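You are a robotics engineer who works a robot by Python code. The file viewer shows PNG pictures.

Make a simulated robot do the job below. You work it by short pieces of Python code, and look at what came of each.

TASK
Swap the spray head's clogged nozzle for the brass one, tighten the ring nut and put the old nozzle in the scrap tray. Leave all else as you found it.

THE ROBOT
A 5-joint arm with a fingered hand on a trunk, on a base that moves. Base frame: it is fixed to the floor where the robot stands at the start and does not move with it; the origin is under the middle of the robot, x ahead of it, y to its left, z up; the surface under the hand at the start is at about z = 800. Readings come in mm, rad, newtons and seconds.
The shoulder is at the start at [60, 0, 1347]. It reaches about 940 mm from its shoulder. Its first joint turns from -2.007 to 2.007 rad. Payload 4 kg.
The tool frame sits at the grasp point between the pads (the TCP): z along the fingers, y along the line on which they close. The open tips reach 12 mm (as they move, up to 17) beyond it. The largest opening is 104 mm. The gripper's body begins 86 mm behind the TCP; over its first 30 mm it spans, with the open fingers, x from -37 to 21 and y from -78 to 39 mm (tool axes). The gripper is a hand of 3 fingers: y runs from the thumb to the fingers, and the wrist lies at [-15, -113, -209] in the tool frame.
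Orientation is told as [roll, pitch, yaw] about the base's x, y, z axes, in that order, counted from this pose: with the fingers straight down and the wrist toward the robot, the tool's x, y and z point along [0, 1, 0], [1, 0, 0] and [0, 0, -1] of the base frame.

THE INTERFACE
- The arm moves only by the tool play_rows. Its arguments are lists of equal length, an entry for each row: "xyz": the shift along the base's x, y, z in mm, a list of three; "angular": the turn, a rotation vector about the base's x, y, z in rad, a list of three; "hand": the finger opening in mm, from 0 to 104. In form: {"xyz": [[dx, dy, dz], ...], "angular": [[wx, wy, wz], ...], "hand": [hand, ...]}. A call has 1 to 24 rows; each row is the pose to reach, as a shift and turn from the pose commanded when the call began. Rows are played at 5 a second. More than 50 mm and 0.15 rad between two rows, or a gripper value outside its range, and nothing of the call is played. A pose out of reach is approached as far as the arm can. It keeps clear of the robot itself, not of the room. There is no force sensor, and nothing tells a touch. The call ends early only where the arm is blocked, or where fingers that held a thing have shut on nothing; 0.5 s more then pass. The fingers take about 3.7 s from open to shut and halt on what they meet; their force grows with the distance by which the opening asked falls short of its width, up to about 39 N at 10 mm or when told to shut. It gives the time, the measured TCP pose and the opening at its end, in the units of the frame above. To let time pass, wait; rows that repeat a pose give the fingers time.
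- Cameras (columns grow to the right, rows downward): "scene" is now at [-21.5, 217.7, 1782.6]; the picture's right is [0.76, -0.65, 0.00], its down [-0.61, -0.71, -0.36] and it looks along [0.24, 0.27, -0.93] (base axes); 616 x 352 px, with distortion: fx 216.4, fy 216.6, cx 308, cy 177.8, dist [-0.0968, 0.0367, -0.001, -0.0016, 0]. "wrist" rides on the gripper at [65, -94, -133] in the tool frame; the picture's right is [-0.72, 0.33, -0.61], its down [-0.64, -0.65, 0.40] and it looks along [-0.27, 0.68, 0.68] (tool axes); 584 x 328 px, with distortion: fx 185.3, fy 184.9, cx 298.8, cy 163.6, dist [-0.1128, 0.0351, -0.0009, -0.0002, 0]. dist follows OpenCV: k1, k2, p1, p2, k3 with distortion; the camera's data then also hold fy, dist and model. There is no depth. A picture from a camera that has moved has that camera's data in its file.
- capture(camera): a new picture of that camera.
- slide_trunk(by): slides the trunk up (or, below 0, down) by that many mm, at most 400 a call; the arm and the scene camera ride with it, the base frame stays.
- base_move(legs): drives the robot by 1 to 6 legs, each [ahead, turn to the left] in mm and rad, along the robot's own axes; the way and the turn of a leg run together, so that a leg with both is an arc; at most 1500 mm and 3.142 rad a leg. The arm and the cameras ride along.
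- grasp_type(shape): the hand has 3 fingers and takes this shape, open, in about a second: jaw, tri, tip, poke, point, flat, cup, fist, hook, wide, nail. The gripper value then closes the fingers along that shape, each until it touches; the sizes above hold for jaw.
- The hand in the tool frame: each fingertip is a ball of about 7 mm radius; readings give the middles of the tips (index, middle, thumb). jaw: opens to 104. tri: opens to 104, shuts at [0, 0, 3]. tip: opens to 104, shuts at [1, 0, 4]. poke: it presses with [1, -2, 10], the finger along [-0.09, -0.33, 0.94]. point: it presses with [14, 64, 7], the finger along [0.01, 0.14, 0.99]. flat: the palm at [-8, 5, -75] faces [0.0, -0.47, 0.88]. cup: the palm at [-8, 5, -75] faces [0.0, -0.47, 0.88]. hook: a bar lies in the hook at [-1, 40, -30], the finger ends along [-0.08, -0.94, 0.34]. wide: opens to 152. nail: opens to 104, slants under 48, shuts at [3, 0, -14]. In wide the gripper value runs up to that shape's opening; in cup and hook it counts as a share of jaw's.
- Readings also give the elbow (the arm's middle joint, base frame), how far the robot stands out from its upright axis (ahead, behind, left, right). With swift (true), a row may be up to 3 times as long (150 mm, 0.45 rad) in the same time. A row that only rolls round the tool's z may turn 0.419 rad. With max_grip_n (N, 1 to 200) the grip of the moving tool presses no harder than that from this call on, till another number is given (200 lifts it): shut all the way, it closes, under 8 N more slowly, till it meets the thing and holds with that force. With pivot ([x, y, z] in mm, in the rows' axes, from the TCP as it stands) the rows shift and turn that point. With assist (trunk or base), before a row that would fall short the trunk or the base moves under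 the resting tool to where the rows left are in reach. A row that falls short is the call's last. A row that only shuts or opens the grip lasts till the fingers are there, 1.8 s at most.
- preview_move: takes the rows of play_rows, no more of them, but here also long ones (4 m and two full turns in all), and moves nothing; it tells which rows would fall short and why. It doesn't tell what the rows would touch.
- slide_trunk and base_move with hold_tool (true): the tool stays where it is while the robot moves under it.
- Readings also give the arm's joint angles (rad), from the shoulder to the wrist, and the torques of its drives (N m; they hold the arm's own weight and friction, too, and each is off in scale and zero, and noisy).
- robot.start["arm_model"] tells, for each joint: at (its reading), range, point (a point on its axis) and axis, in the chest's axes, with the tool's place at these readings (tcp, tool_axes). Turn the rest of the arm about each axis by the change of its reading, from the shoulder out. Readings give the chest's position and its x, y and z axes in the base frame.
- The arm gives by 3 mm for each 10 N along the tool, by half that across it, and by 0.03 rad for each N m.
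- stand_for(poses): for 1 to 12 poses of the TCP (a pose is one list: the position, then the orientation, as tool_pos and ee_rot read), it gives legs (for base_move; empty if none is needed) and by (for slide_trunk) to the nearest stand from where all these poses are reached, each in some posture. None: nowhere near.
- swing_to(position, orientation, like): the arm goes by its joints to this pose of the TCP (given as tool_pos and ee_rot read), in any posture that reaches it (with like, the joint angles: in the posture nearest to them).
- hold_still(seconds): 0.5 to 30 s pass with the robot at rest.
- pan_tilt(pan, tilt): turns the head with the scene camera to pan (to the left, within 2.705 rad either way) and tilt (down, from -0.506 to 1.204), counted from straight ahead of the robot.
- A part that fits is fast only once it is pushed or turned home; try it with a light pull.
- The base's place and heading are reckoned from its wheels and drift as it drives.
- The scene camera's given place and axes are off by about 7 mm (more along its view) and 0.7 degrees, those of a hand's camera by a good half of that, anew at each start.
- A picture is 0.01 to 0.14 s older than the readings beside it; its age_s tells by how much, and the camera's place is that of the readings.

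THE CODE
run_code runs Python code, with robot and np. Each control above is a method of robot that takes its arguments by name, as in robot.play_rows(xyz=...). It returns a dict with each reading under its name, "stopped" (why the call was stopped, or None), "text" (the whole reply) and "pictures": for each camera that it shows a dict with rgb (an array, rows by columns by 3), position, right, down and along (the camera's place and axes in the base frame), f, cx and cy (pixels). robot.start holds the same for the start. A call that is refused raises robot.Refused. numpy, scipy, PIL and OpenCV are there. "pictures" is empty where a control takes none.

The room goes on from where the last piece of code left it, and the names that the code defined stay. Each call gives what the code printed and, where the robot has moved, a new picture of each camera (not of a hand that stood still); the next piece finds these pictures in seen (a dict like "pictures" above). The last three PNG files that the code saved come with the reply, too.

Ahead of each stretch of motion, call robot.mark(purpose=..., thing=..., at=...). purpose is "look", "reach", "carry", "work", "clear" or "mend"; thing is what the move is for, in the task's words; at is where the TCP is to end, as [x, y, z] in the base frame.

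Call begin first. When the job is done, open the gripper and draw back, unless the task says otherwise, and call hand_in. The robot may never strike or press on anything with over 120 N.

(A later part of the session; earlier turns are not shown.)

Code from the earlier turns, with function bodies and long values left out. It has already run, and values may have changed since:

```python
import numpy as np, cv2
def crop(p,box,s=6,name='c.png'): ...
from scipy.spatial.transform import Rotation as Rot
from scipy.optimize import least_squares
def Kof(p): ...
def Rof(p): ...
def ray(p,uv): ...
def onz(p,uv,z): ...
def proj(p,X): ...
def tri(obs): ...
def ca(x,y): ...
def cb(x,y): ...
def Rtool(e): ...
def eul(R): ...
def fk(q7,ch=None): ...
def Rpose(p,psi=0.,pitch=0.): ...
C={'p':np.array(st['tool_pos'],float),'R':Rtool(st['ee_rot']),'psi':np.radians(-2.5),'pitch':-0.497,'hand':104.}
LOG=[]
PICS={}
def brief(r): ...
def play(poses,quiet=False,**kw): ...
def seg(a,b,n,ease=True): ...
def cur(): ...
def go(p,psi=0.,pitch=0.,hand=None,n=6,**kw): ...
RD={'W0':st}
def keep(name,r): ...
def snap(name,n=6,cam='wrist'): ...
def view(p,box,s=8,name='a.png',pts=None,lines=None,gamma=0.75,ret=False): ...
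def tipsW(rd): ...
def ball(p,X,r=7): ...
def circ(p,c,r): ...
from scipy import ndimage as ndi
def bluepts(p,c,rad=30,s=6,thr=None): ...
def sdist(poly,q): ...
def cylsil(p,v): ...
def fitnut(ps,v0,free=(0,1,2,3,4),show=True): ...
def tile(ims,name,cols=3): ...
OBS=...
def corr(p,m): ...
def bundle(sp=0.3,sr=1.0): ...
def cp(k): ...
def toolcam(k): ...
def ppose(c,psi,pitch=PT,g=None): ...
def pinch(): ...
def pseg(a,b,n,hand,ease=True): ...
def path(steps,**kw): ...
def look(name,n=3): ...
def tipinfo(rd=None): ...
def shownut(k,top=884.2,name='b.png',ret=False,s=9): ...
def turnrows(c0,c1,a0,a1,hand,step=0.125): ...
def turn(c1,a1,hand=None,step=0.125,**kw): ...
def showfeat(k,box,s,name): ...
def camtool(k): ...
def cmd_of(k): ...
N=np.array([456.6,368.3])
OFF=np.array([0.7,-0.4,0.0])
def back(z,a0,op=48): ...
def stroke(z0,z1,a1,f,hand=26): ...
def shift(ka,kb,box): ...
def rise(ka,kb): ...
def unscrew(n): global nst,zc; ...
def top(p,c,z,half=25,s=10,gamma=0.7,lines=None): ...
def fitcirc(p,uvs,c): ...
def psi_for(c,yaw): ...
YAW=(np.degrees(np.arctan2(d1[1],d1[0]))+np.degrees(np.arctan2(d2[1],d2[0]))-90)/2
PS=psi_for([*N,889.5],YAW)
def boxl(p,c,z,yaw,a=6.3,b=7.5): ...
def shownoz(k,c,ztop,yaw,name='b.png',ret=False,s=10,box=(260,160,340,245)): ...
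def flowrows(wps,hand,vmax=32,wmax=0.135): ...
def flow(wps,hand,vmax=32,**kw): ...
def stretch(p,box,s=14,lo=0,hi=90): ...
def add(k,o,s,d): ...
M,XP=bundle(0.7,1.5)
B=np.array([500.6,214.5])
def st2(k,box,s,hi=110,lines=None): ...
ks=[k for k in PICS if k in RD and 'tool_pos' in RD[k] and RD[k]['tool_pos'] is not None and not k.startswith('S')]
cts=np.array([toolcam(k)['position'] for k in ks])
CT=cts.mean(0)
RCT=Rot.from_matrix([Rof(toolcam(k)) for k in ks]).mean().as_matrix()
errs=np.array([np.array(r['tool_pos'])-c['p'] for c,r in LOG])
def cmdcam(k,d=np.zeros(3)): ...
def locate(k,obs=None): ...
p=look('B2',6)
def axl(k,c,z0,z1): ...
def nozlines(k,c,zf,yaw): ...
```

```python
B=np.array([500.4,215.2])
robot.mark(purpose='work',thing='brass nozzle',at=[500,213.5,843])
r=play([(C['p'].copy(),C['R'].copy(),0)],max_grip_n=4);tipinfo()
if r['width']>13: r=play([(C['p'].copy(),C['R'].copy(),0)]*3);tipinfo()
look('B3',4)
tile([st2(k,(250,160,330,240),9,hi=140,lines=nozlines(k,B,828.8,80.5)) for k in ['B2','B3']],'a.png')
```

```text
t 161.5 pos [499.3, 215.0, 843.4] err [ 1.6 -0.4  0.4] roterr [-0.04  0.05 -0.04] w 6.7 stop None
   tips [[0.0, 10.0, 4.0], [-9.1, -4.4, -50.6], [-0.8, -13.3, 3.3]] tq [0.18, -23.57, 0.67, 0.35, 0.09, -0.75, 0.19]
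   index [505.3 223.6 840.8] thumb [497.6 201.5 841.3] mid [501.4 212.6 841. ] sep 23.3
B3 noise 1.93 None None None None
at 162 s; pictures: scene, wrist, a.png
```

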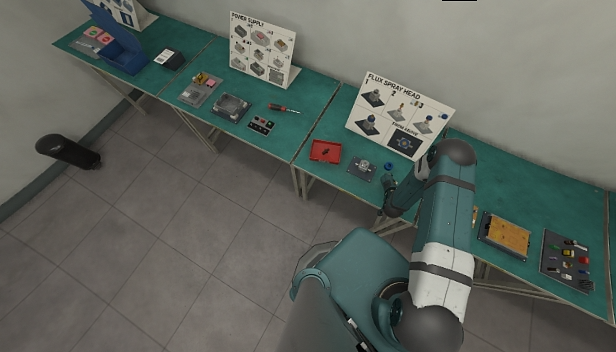

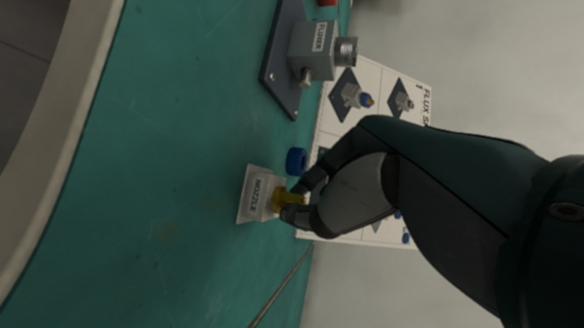

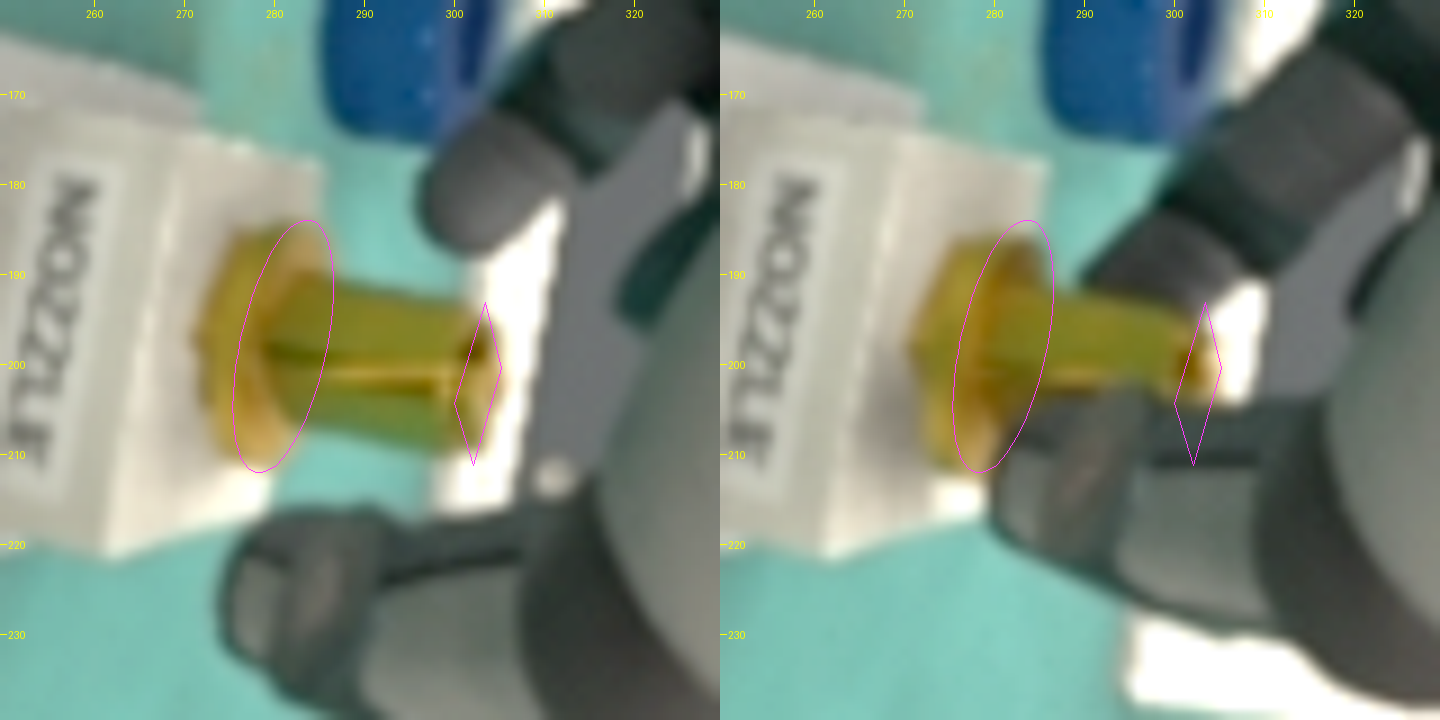

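```python
G=np.array([-0.3,-0.9,3.6]);print(pinch())
BT=np.array([500.6,214.5])
def cyaw(): return np.degrees(np.arctan2(C['R'][1,1],C['R'][0,1]))
r=turn([*BT,839.7],24,step=0.11);tipinfo();look('B4',4);print(cyaw())
def holder(k): return [proj(cmdcam(k),[XP[n] for n in ['tFL','tFR','tBR','tBL','tFL']])]
st2('B4',(235,150,335,250),10,hi=160,lines=nozlines('B4',BT,828.8,cyaw())+holder('B4')).save('a.png')
```

```text
[500.705 213.288 840.617]
t 163.0 pos [500.5, 216.7, 843.4] err [1.3 0.2 0.4] roterr [ 0.14 -0.1  -0.15] w 4.1 stop None
   tips [[0.7, 8.3, 5.0], [-8.4, -4.2, -54.9], [-0.8, -12.8, 3.3]] tq [-0.02, -23.04, 1.18, -0.87, 0.0, -0.48, 0.11]
   index [506.7 222.5 838.7] thumb [493.9 205.7 840.2] mid [500.3 214.1 839.5] sep 21.2
B4 noise 1.3 None None None None
50.74305120607993
at 163 s; pictures: scene, wrist, a.png
```

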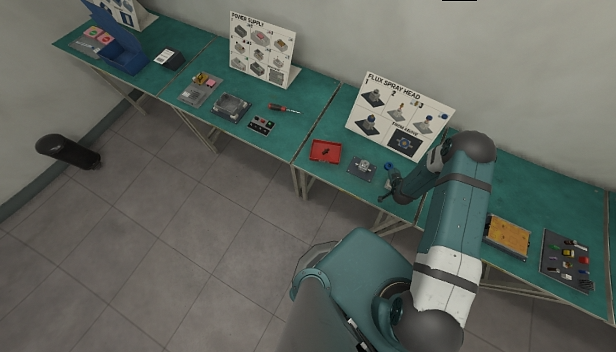

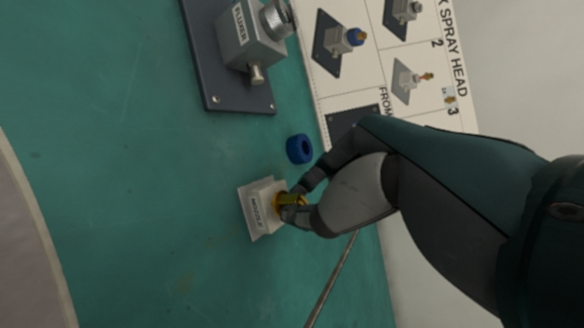

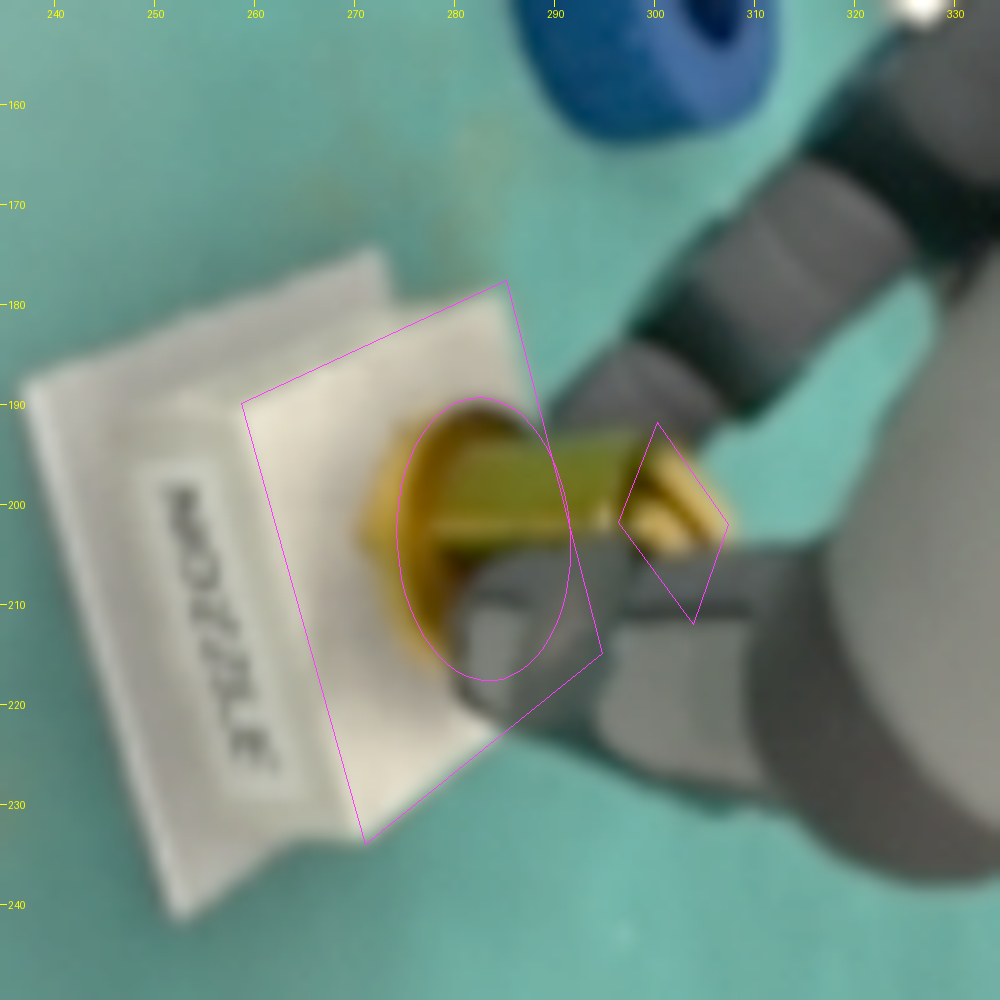

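```python
r=turn([*BT,839.5],PS,step=0.11);tipinfo();look('B5',8);print(cyaw())
tile([st2('B5',(255,165,325,235),12,hi=170,lines=nozlines('B5',BT,828.8,cyaw())+holder('B5')),st2('O1',(255,165,325,235),12,hi=120,lines=nozlines('O1',np.array([455.6,367.9]),880,YAW))],'a.png')
tile([st2('B5',(265,180,315,230),16,hi=170),st2('O1',(265,180,315,230),16,hi=100)],'b.png')
```

```text
t 165.5 pos [501.1, 214.4, 842.9] err [ 0.4  0.2 -0.2] roterr [ 0.05 -0.06  0.02] w 1.8 stop None
   tips [[0.7, 8.3, 5.0], [-8.4, -4.2, -54.9], [0.0, -13.7, 3.7]] tq [-0.92, -23.77, 1.4, -1.34, 0.04, -0.73, 0.08]
   index [509.4 216.9 838.5] thumb [487.5 214.9 839. ] mid [498.4 215.9 838.8] sep 22.0
B5 noise 3.69 None None None None
2.448709122339836
at 166 s; pictures: scene, wrist, a.png, b.png
```

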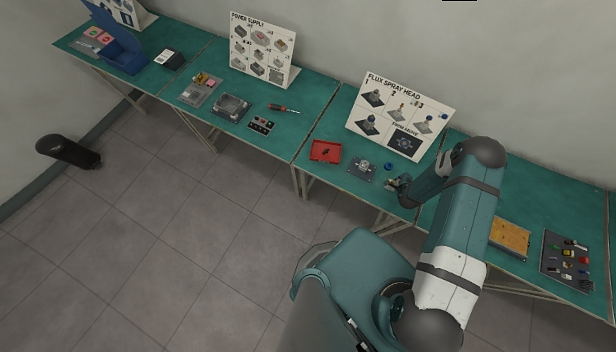

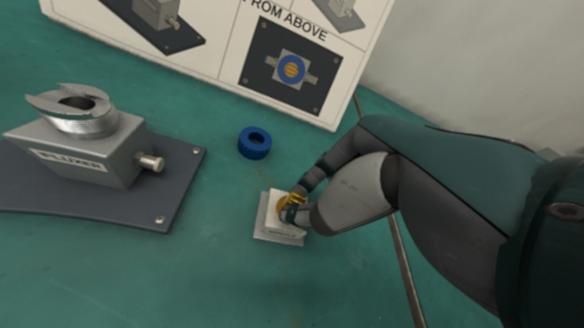

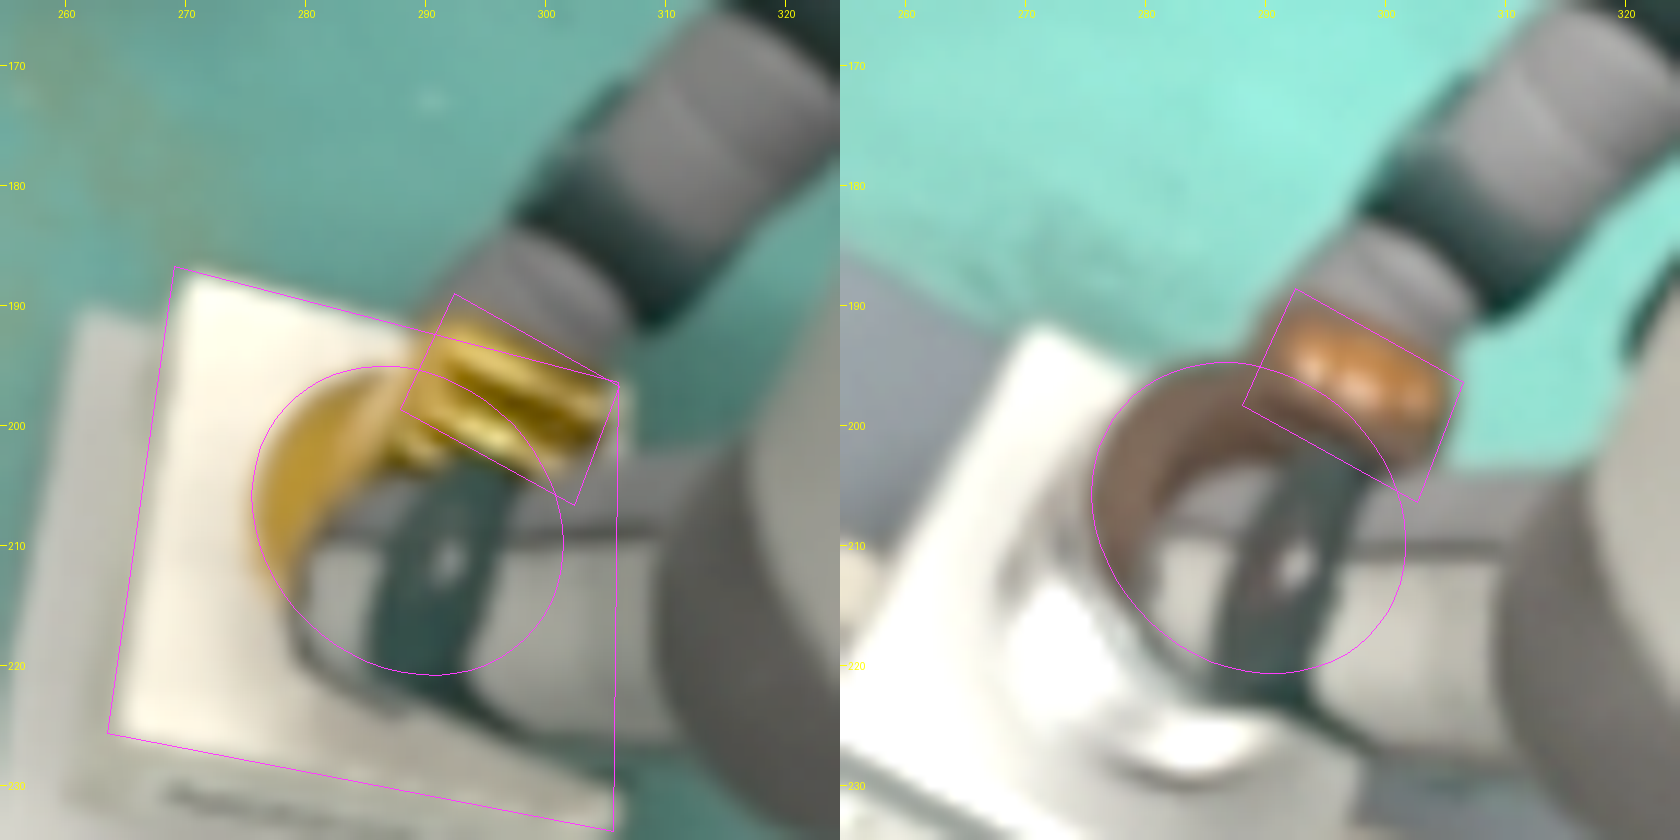

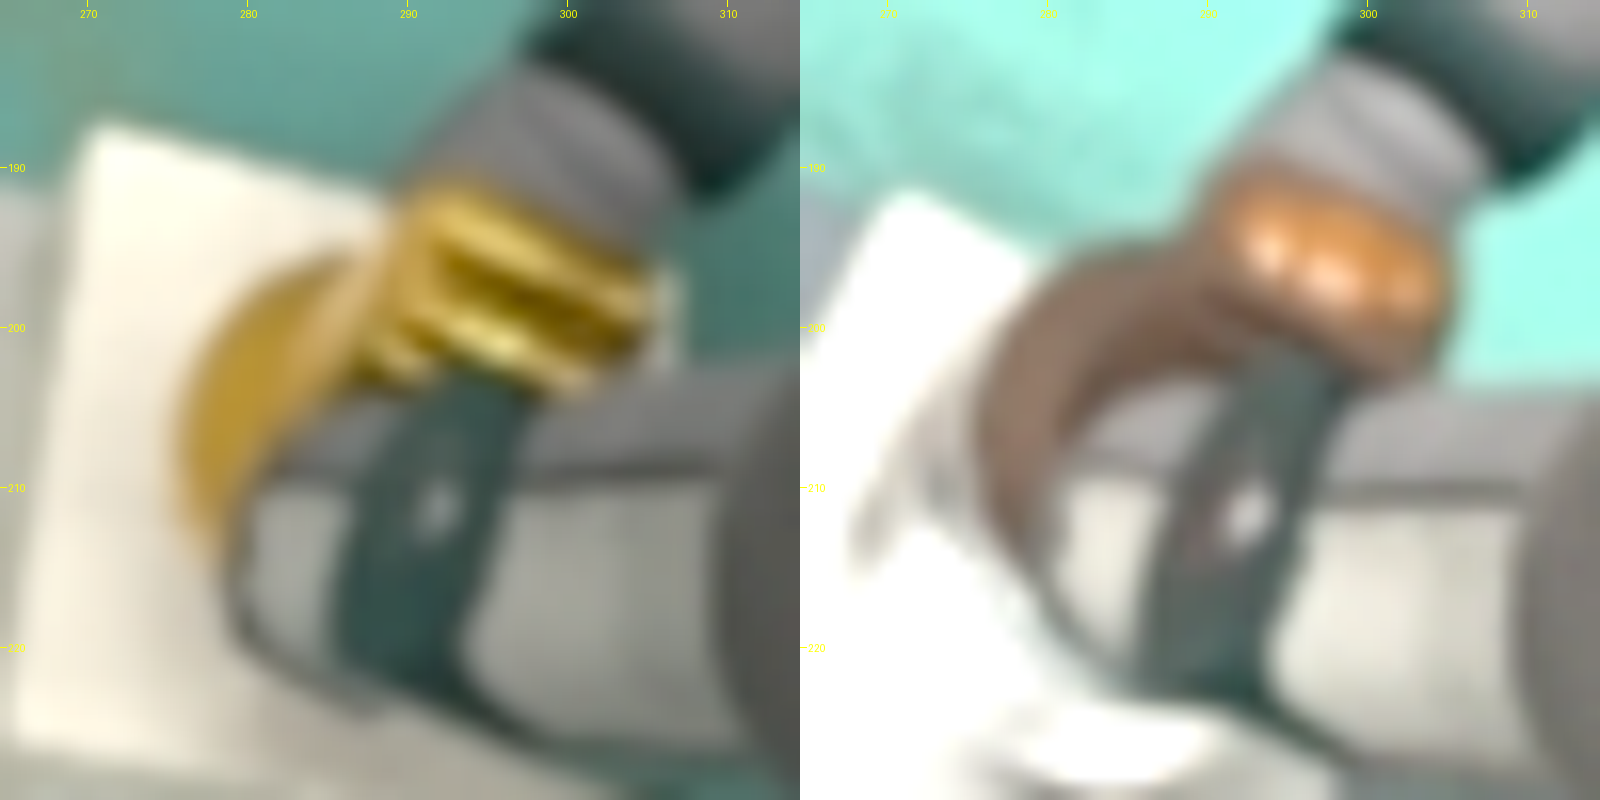

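```python
view(cp('B5'),(10,70,140,150),10,'b.png')
tile([top(cmdcam('B5'),BT,851,half=15,s=18,lines=[92.45]),top(cmdcam('O1'),(455.6,367.9),901,half=15,s=18,lines=[YAW+90],gamma=0.5),top(cmdcam('B5'),(456,367.9),877,half=20,s=13,lines=[YAW+90])],'a.png')
```

```text
at 166 s; pictures: b.png, a.png
```

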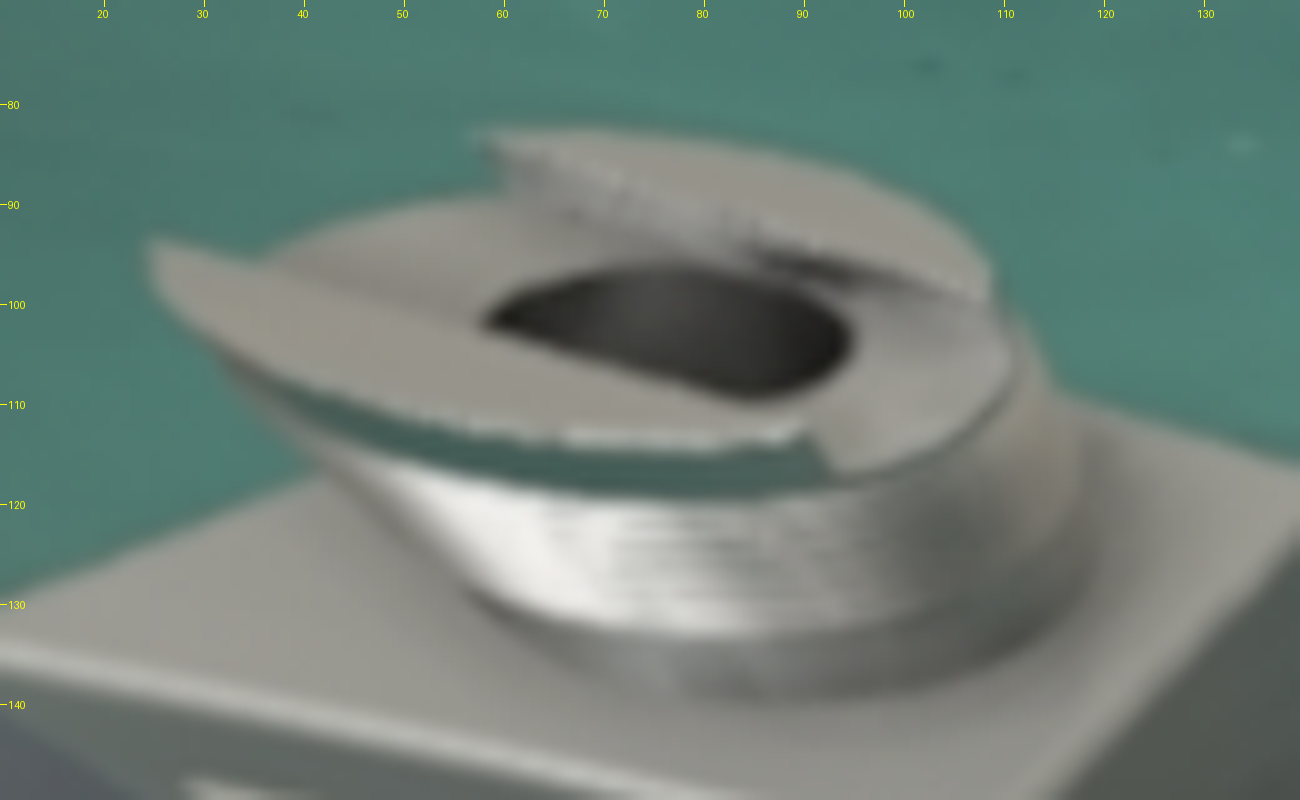

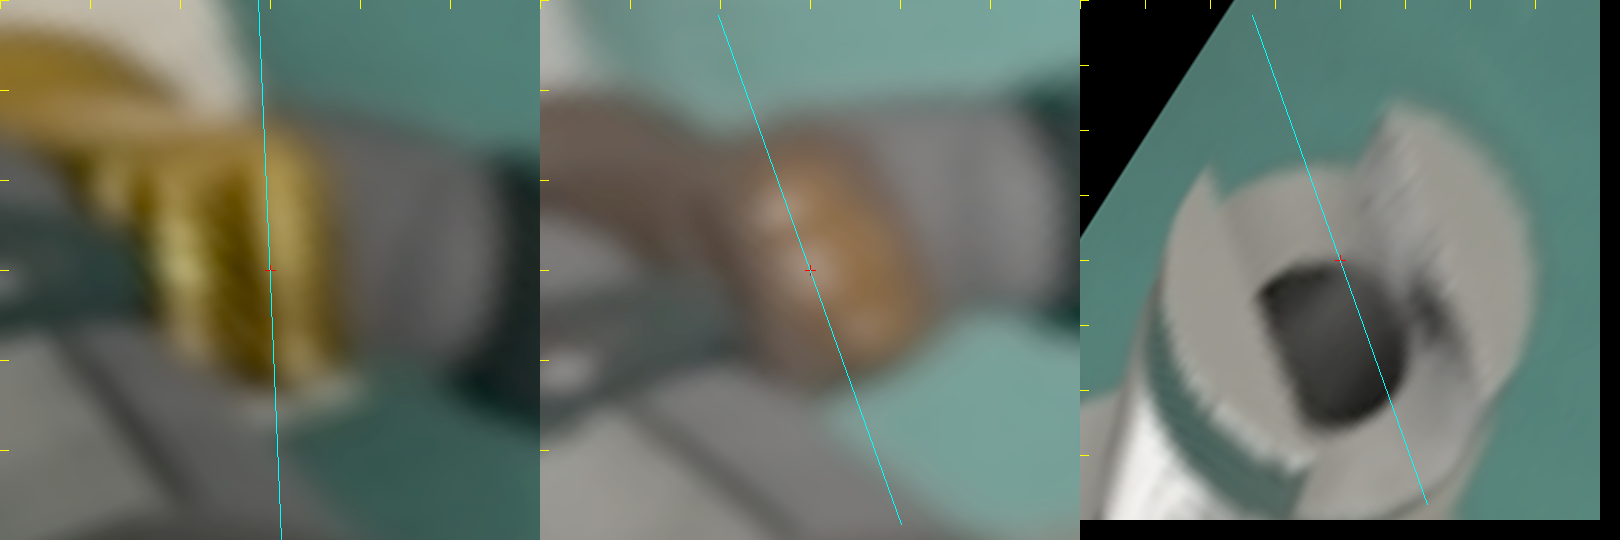

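```python
def slotang(q,c,z,rad=4.5):
    s=8;half=8;a=np.asarray(top0(q,c,z,half,s)).astype(float).sum(2)
    g=(np.arange(2*half*s)+.5)/s-half;X,Y=np.meshgrid(g,-g);w=np.exp(-((X**2+Y**2)/rad**2)**2)
    gx=ndi.gaussian_filter(a,3,order=(0,1));gy=-ndi.gaussian_filter(a,3,order=(1,0))
    return np.degrees(0.5*np.arctan2(2*(w*gx*gy).sum(),(w*(gx*gx-gy*gy)).sum()))
def top0(p,c,z,half,s):
    g=(np.arange(2*half*s)+.5)/s-half;X,Y=np.meshgrid(c[0]+g,c[1]-g)
    uv=proj(p,np.c_[X.ravel(),Y.ravel(),np.full(X.size,z)]).reshape(*X.shape,2).astype(np.float32)
    return cv2.remap(p['rgb'].astype(np.float32),uv[...,0],uv[...,1],cv2.INTER_CUBIC)
a=[slotang(cmdcam('B5'),BT+[-1.5,0],851,rad) for rad in (3,3.7,4.5)];print(a,cyaw())
lag=float(np.clip(np.mean(a)-cyaw(),3,8));PS2=psi_for([*N,890],YAW-lag);print(lag,PS2)
r=turn([*BT,839.5],PS2,step=0.08);look('B6',6)
r=play([(C['p'].copy(),C['R'].copy(),0)],max_grip_n=9);tipinfo();look('B7',8)
for k in ['B6','B7']:print(k,[slotang(cmdcam(k),BT+[-1.5,0],851,rad)-cyaw() for rad in (3,3.7,4.5)])
tile([st2(k,(255,165,325,235),11,hi=170,lines=nozlines(k,BT,828.8,cyaw()+lag)+holder(k)) for k in ['B6','B7']],'a.png')
```

```text
[np.float64(9.637250274643602), np.float64(8.884193254474441), np.float64(8.303307550256182)] 2.448709122339836
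6.492874570784907 -26.13567037109924
t 166.2 pos [501.0, 213.1, 843.7] err [ 0.4 -0.7  0.7] roterr [-0.15  0.13  0.14] w 1.5 stop None
   tips [[0.7, 8.3, 5.0], [-8.4, -4.2, -54.9], [0.0, -13.7, 3.7]] tq [-0.15, -23.15, 1.0, -1.32, 0.05, -0.66, 0.05]
B6 noise 2.07 None None None None
t 166.9 pos [501.1, 213.0, 843.5] err [ 0.5 -0.8  0.5] roterr [-0.15  0.13  0.14] w 2.9 stop None
   tips [[0.7, 8.3, 5.0], [-8.5, -1.8, -56.9], [-0.1, -11.9, 2.9]] tq [-0.45, -23.59, 0.94, -0.61, 0.02, -0.69, 0.08]
   index [509.7 215.  839.3] thumb [489.4 214.8 840.5] mid [499.5 214.9 839.9] sep 20.3
B7 noise 2.36 None None None None
B6 [np.float64(4.771333265707671), np.float64(4.766515242783436), np.float64(4.770169764670754)]
B7 [np.float64(2.420147924234838), np.float64(2.961910273724962), np.float64(2.865419416174312)]
at 167 s; pictures: scene, wrist, a.png
```

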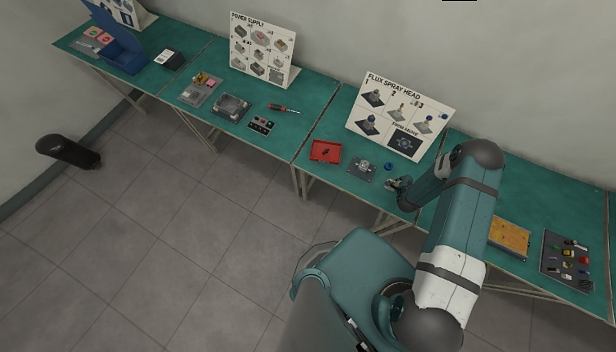

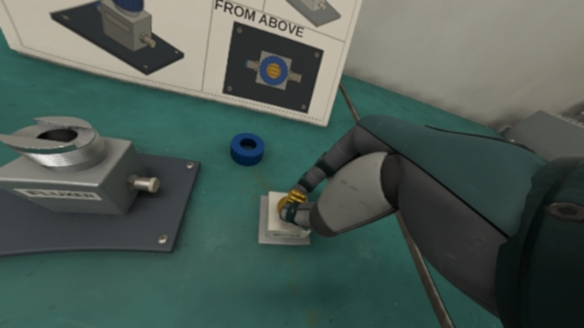

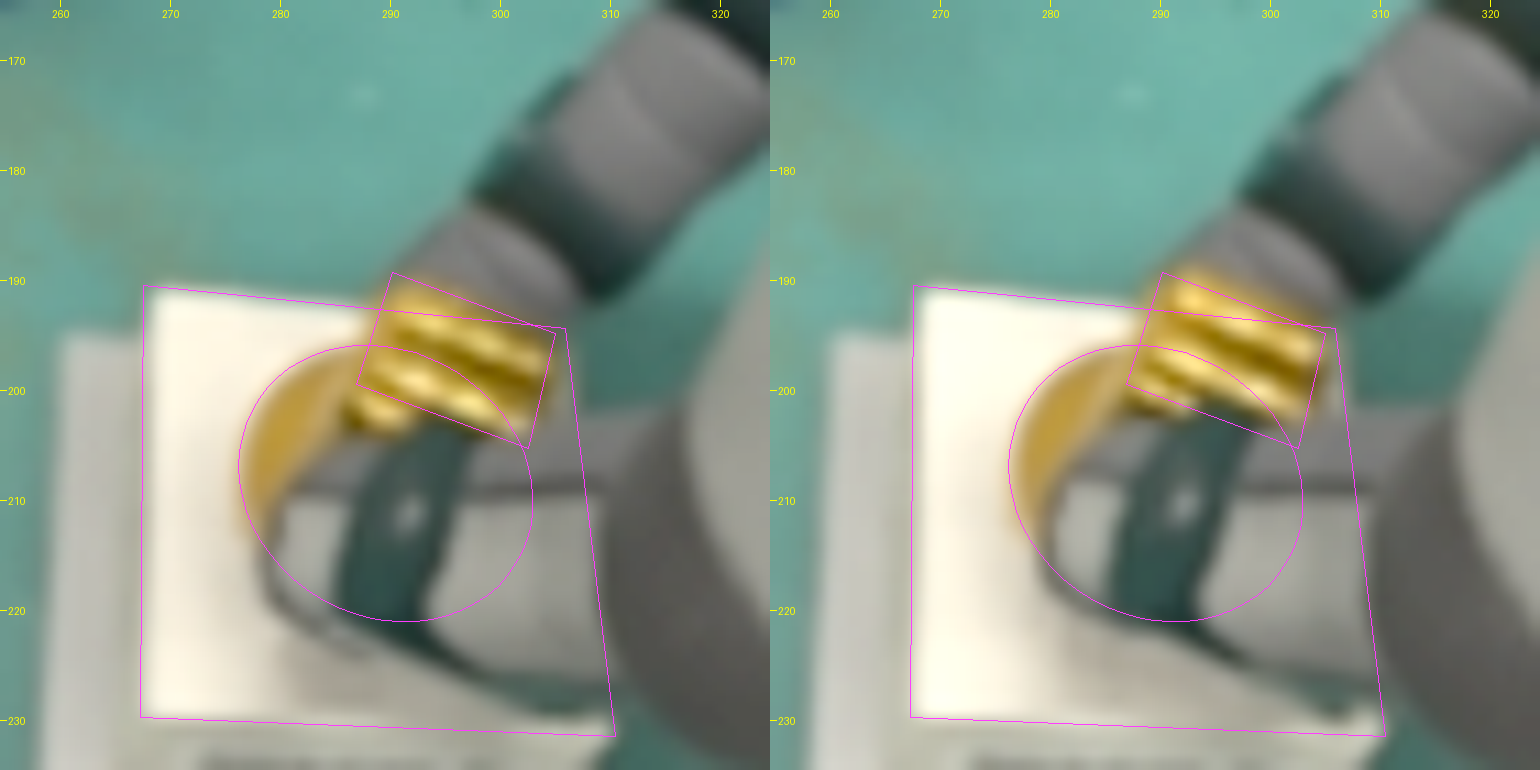

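```python
N2=np.array([455.6,367.9]);PS3=-23.0
robot.mark(purpose='carry',thing='brass nozzle',at=[456,367.5,893.5])
rows=turnrows(pinch(),[*BT,839.7],PS2,PS3,0)+[(*ppose([*BT,z],np.radians(PS3)),0) for z in (844,850,858)]
r=play(rows);C['psi']=np.radians(PS3);look('B8',4)
print(shift('B7','B8',(287,190,304,204)))
r=flow([([*BT,880],PS3),([480,290,925],PS3),([*N2,922],PS3),([*N2,911],PS3)],0,vmax=28);tipinfo();look('B9',8)
print([slotang(cmdcam('B9'),N2+[-0.5,0],922.5,rad) for rad in (3,3.7,4.5)])
def bossl(k): return [circ(cmdcam(k),[*N2,877.5],14.4)]
tile([st2('B9',(255,175,325,245),11,hi=170,lines=nozlines('B9',N2,900.3,YAW)+bossl('B9')),st2('O3',(255,175,325,245),11,hi=150,lines=nozlines('O3',N2,900.5,YAW)+bossl('O3'))],'a.png')
```

```text
t 168.2 pos [500.4, 214.6, 861.9] err [-0.3  0.6  0.4] roterr [-0.01 -0.23  0.17] w 4.2 stop None
   tips [[0.7, 8.3, 5.0], [-9.1, -1.7, -57.9], [1.0, -11.5, 3.1]] tq [-0.54, -24.73, 1.37, -1.16, 0.03, -0.59, 0.17]
B8 noise 1.26 None None None None
(array([ 0.23, -0.18]), np.float64(15.8))
10 rows
t 170.5 pos [457.9, 365.6, 913.0] err [ 2.  -2.1 -1.5] roterr [-0.24 -0.01  0.08] w 4.1 stop None
   tips [[0.7, 8.3, 5.0], [-9.1, -1.7, -57.9], [-0.1, -12.0, 3.3]] tq [0.28, -24.79, 1.11, -2.32, 0.04, -0.69, 0.05]
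   index [465.3 370.2 908.7] thumb [446.2 363.1 909.6] mid [455.7 366.7 909.1] sep 20.4
B9 noise 5.49 None None None None
[np.float64(13.524065648946104), np.float64(17.127410807423324), np.float64(18.868510756986982)]
at 171 s; pictures: scene, wrist, a.png
```

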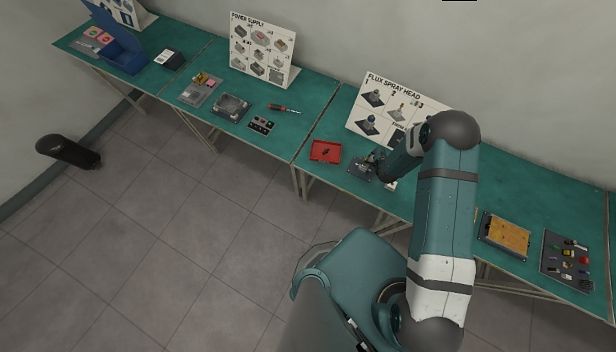

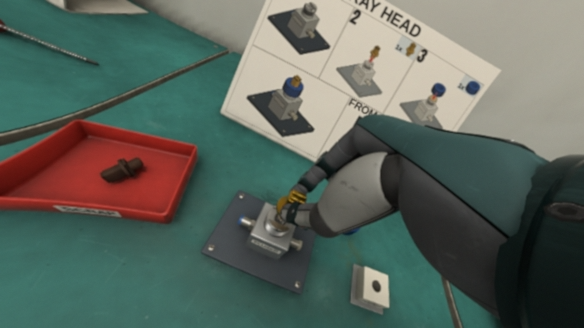

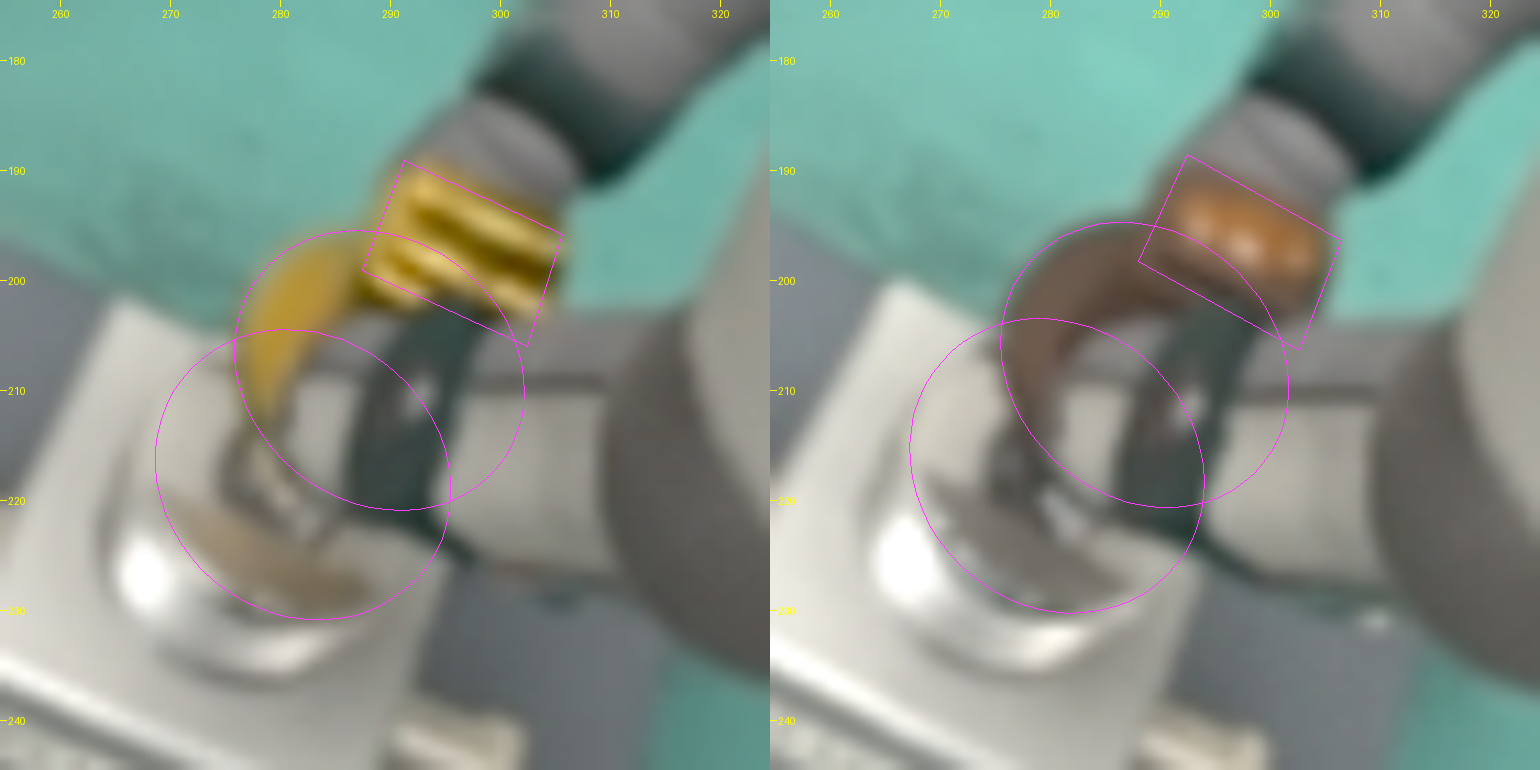

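```python
def rshift(ka,kb,c,z,half=7,zb=None):
    s=3;a=top0(cmdcam(ka),c,z,half,s).mean(2);a=(a-a.mean())/a.std();q=cmdcam(kb);best=[]
    for dx in np.arange(-2,2.01,0.2):
        for dy in np.arange(-2,2.01,0.2):
            b=top0(q,np.array(c)+[dx,dy],z if zb is None else zb,half,s).mean(2);best.append((np.mean(a*(b-b.mean())/b.std()),dx,dy))
    return np.round(max(best),2)
u=np.array([np.cos(np.radians(YAW)),np.sin(np.radians(YAW))]);v=np.array([-u[1],u[0]])
for n in ['sFL','sBL','sFR']:print(n,rshift('O3','B9',XP[n][:2],XP[n][2]))
print('body',rshift('O3','B9',N2-21*u+21*v,855),rshift('O3','B9',N2-21*u-21*v,855))
tile([top(cmdcam(k),N2,z,half=25,s=10,gamma=0.55) for k,z in [('B9',877.5),('O3',877.5),('B9',900.3),('O3',900.5)]],'a.png',2)
```

```text
sFL [ 0.99 -0.8   1.2 ]
sBL [ 0.99 -0.8   1.4 ]
sFR [ 0.99 -1.    1.6 ]
body [ 1.  -0.8  1.2] [ 1.  -0.8  1.2]
at 171 s; pictures: a.png
```

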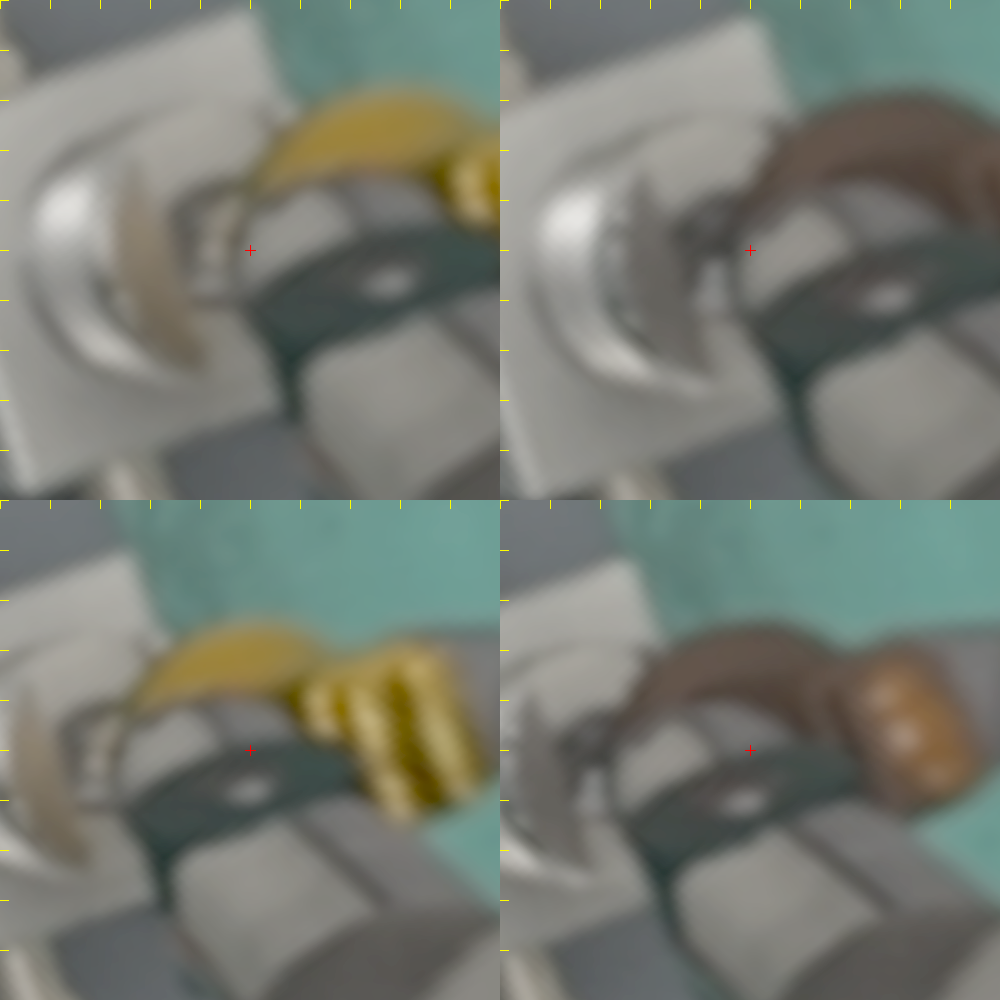

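```python
def vs(k,ref='O1'): return rshift(ref,k,N2-21*u+21*v,855),rshift(ref,k,XP['sFL'][:2],XP['sFL'][2])
print('O3',vs('O3'),'O2',vs('O2'),'B9',vs('B9'))
NC=N2+[-0.6,1.0]
r=path([([*NC,904],PS3,0,3)]);look('B10',6);print('B10',vs('B10'),vs('B10','O3'))
tile([st2('B10',(255,175,325,245),11,hi=170,lines=nozlines('B10',NC,893.3,YAW)+bossl('B10')),st2('O2',(255,175,325,245),11,hi=150,lines=nozlines('O2',N2,887.5,YAW)+bossl('O2'))],'a.png')
```

```text
O3 (array([ 0.99,  0.2 , -0.4 ]), array([ 0.99, -0.  , -0.2 ])) O2 (array([ 1. , -0.2,  0.2]), array([ 0.99, -0.  , -0.2 ])) B9 (array([ 0.99, -0.6 ,  0.8 ]), array([ 0.99, -0.8 ,  1.  ]))
t 171.4 pos [457.3, 367.0, 906.3] err [ 2.  -1.7 -1.2] roterr [-0.16  0.13 -0.04] w 4.1 stop None
   tips [[0.7, 8.3, 5.0], [-9.1, -1.7, -57.9], [-0.1, -12.0, 3.3]] tq [-0.55, -24.98, 0.87, -2.03, 0.0, -0.68, 0.15]
B10 noise 1.23 None None None None
B10 (array([ 1. , -0.4,  0.6]), array([ 0.99, -0.4 ,  0.6 ])) (array([ 1. , -0.6,  1. ]), array([ 0.98, -0.4 ,  0.8 ]))
at 171 s; pictures: scene, wrist, a.png
```

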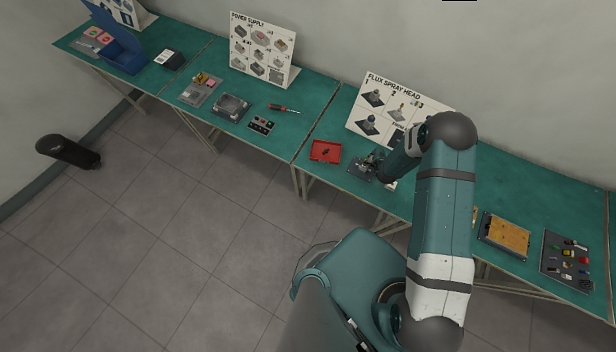

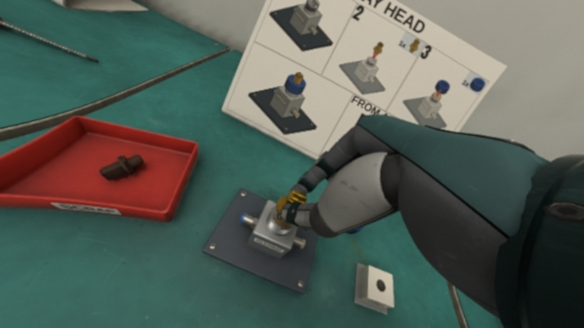

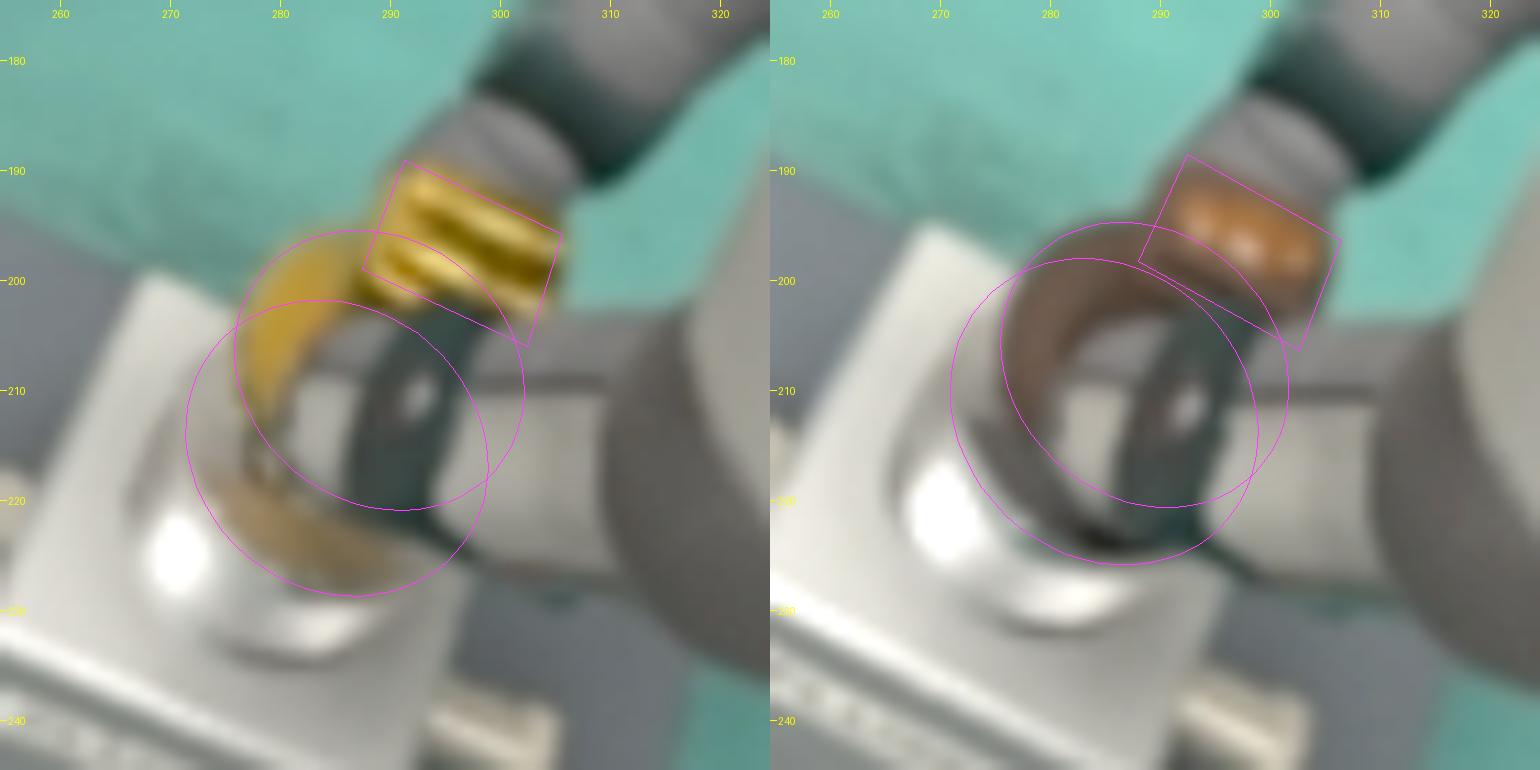

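```python
NC=N2+[-0.4,0.7]
r=path([([*NC,896],PS3,0,4)]);look('B11',6);s1=shift('B10','B11',(287,188,305,203));print('B11',vs('B11'),s1)
ks=['B11']
if np.linalg.norm(s1[0])<0.7:
    r=path([([*NC,890],PS3,0,4)]);look('B12',6);print('B12',vs('B12'),shift('B10','B12',(287,188,305,203)));ks.append('B12')
tile([st2(k,(255,175,325,245),8,hi=170,lines=nozlines(k,N2,880,YAW)) for k in ks+['O1']],'a.png')
```

```text
t 172.5 pos [456.5, 366.9, 900.2] err [ 1.  -1.5  0.7] roterr [-0.13  0.02  0.  ] w 4.1 stop None
   tips [[0.7, 8.3, 5.0], [-9.1, -1.7, -57.9], [-0.1, -12.0, 3.3]] tq [-0.03, -25.19, 1.16, -2.13, 0.04, -0.66, 0.12]
B11 noise 1.17 None None None None
B11 (array([ 1. , -0.2,  0.2]), array([ 0.99, -0.  ,  0.2 ])) (array([0.3 , 0.25]), np.float64(9.6))
t 173.7 pos [457.2, 367.0, 894.5] err [ 1.7 -1.4  1. ] roterr [-0.13  0.02  0.  ] w 4.1 stop None
   tips [[0.7, 8.3, 5.0], [-9.1, -1.7, -57.9], [-0.1, -12.0, 3.3]] tq [-0.28, -24.42, 1.2, -1.8, 0.03, -0.58, 0.04]
B12 noise 6.26 None None None None
B12 (array([ 1. , -0.2, -0.4]), array([ 0.99, -0.  , -0.6 ])) (array([0.09, 0.03]), np.float64(6.4))
at 174 s; pictures: scene, wrist, a.png
```

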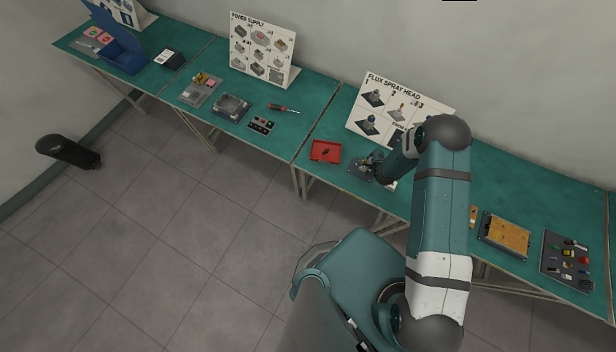

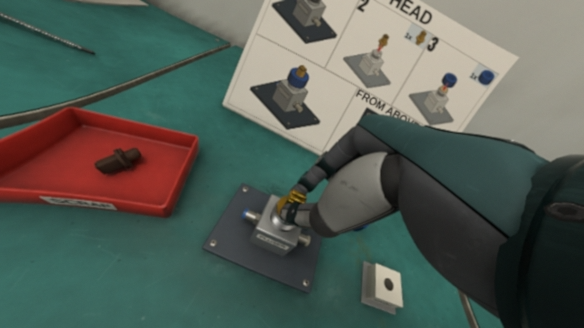

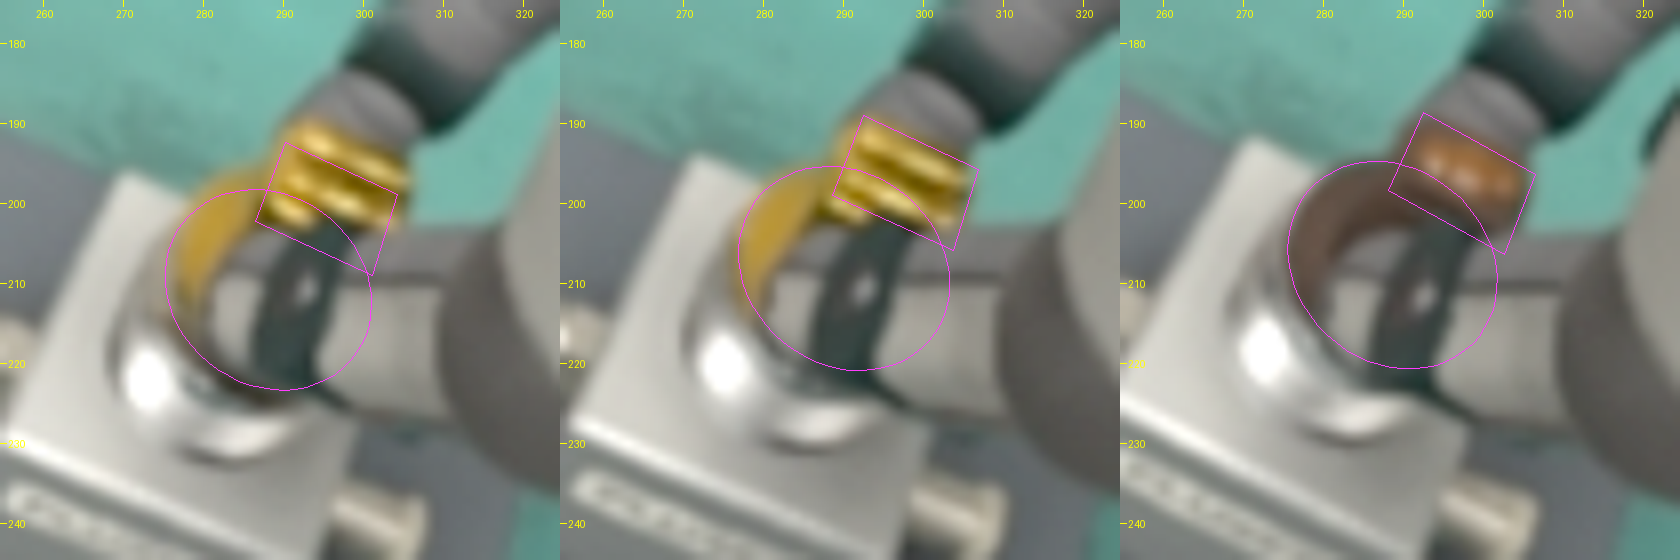

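```python
robot.mark(purpose='work',thing='brass nozzle',at=[456,367.5,891.5])
r=path([([*N2,888],PS3,0,2)]);look('B13',6);print('B13',vs('B13'),shift('B10','B13',(287,188,305,203)))
robot.mark(purpose='clear',thing='brass nozzle',at=[456,367.5,925])
r=play([(C['p'].copy(),C['R'].copy(),34)]);look('B14',8)
print([slotang(cmdcam('B14'),N2+[-0.5,0],901.5,rad) for rad in (3,3.7,4.5)])
tile([st2(k,(255,175,325,245),8,hi=170,lines=nozlines(k,N2,880,YAW)) for k in ['B13','B14','O0']],'a.png')
tile([top(cmdcam(k),N2,880,half=30,s=10,gamma=0.55) for k in ['B14','O0']],'b.png',2)
```

```text
t 174.3 pos [456.5, 369.1, 891.3] err [ 0.6  1.4 -0.2] roterr [-0.13  0.02  0.09] w 4.2 stop None
   tips [[0.4, 9.1, 4.2], [-9.1, -1.7, -57.9], [-0.3, -13.1, 2.4]] tq [-0.39, -24.74, 1.33, -2.05, 0.03, -0.58, 0.05]
B13 noise 3.91 None None None None
B13 (array([ 1. , -0.4, -1. ]), array([ 0.99,  0.2 , -1.2 ])) (array([-0.15,  0.09]), np.float64(11.2))
t 175.7 pos [457.6, 367.3, 891.1] err [ 1.7 -0.4 -0.4] roterr [-0.16  0.13  0.09] w 33.5 stop None
   tips [[0.1, 25.1, 4.2], [-9.1, -4.7, -47.9], [-0.1, -24.6, 2.8]] tq [-0.21, -25.44, 0.85, -1.9, -0.01, -0.61, 0.03]
B14 noise 3.25 None None None None
[np.float64(21.408233586650944), np.float64(20.899160981926215), np.float64(20.94841628611311)]
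at 176 s; pictures: scene, wrist, a.png, b.png
```

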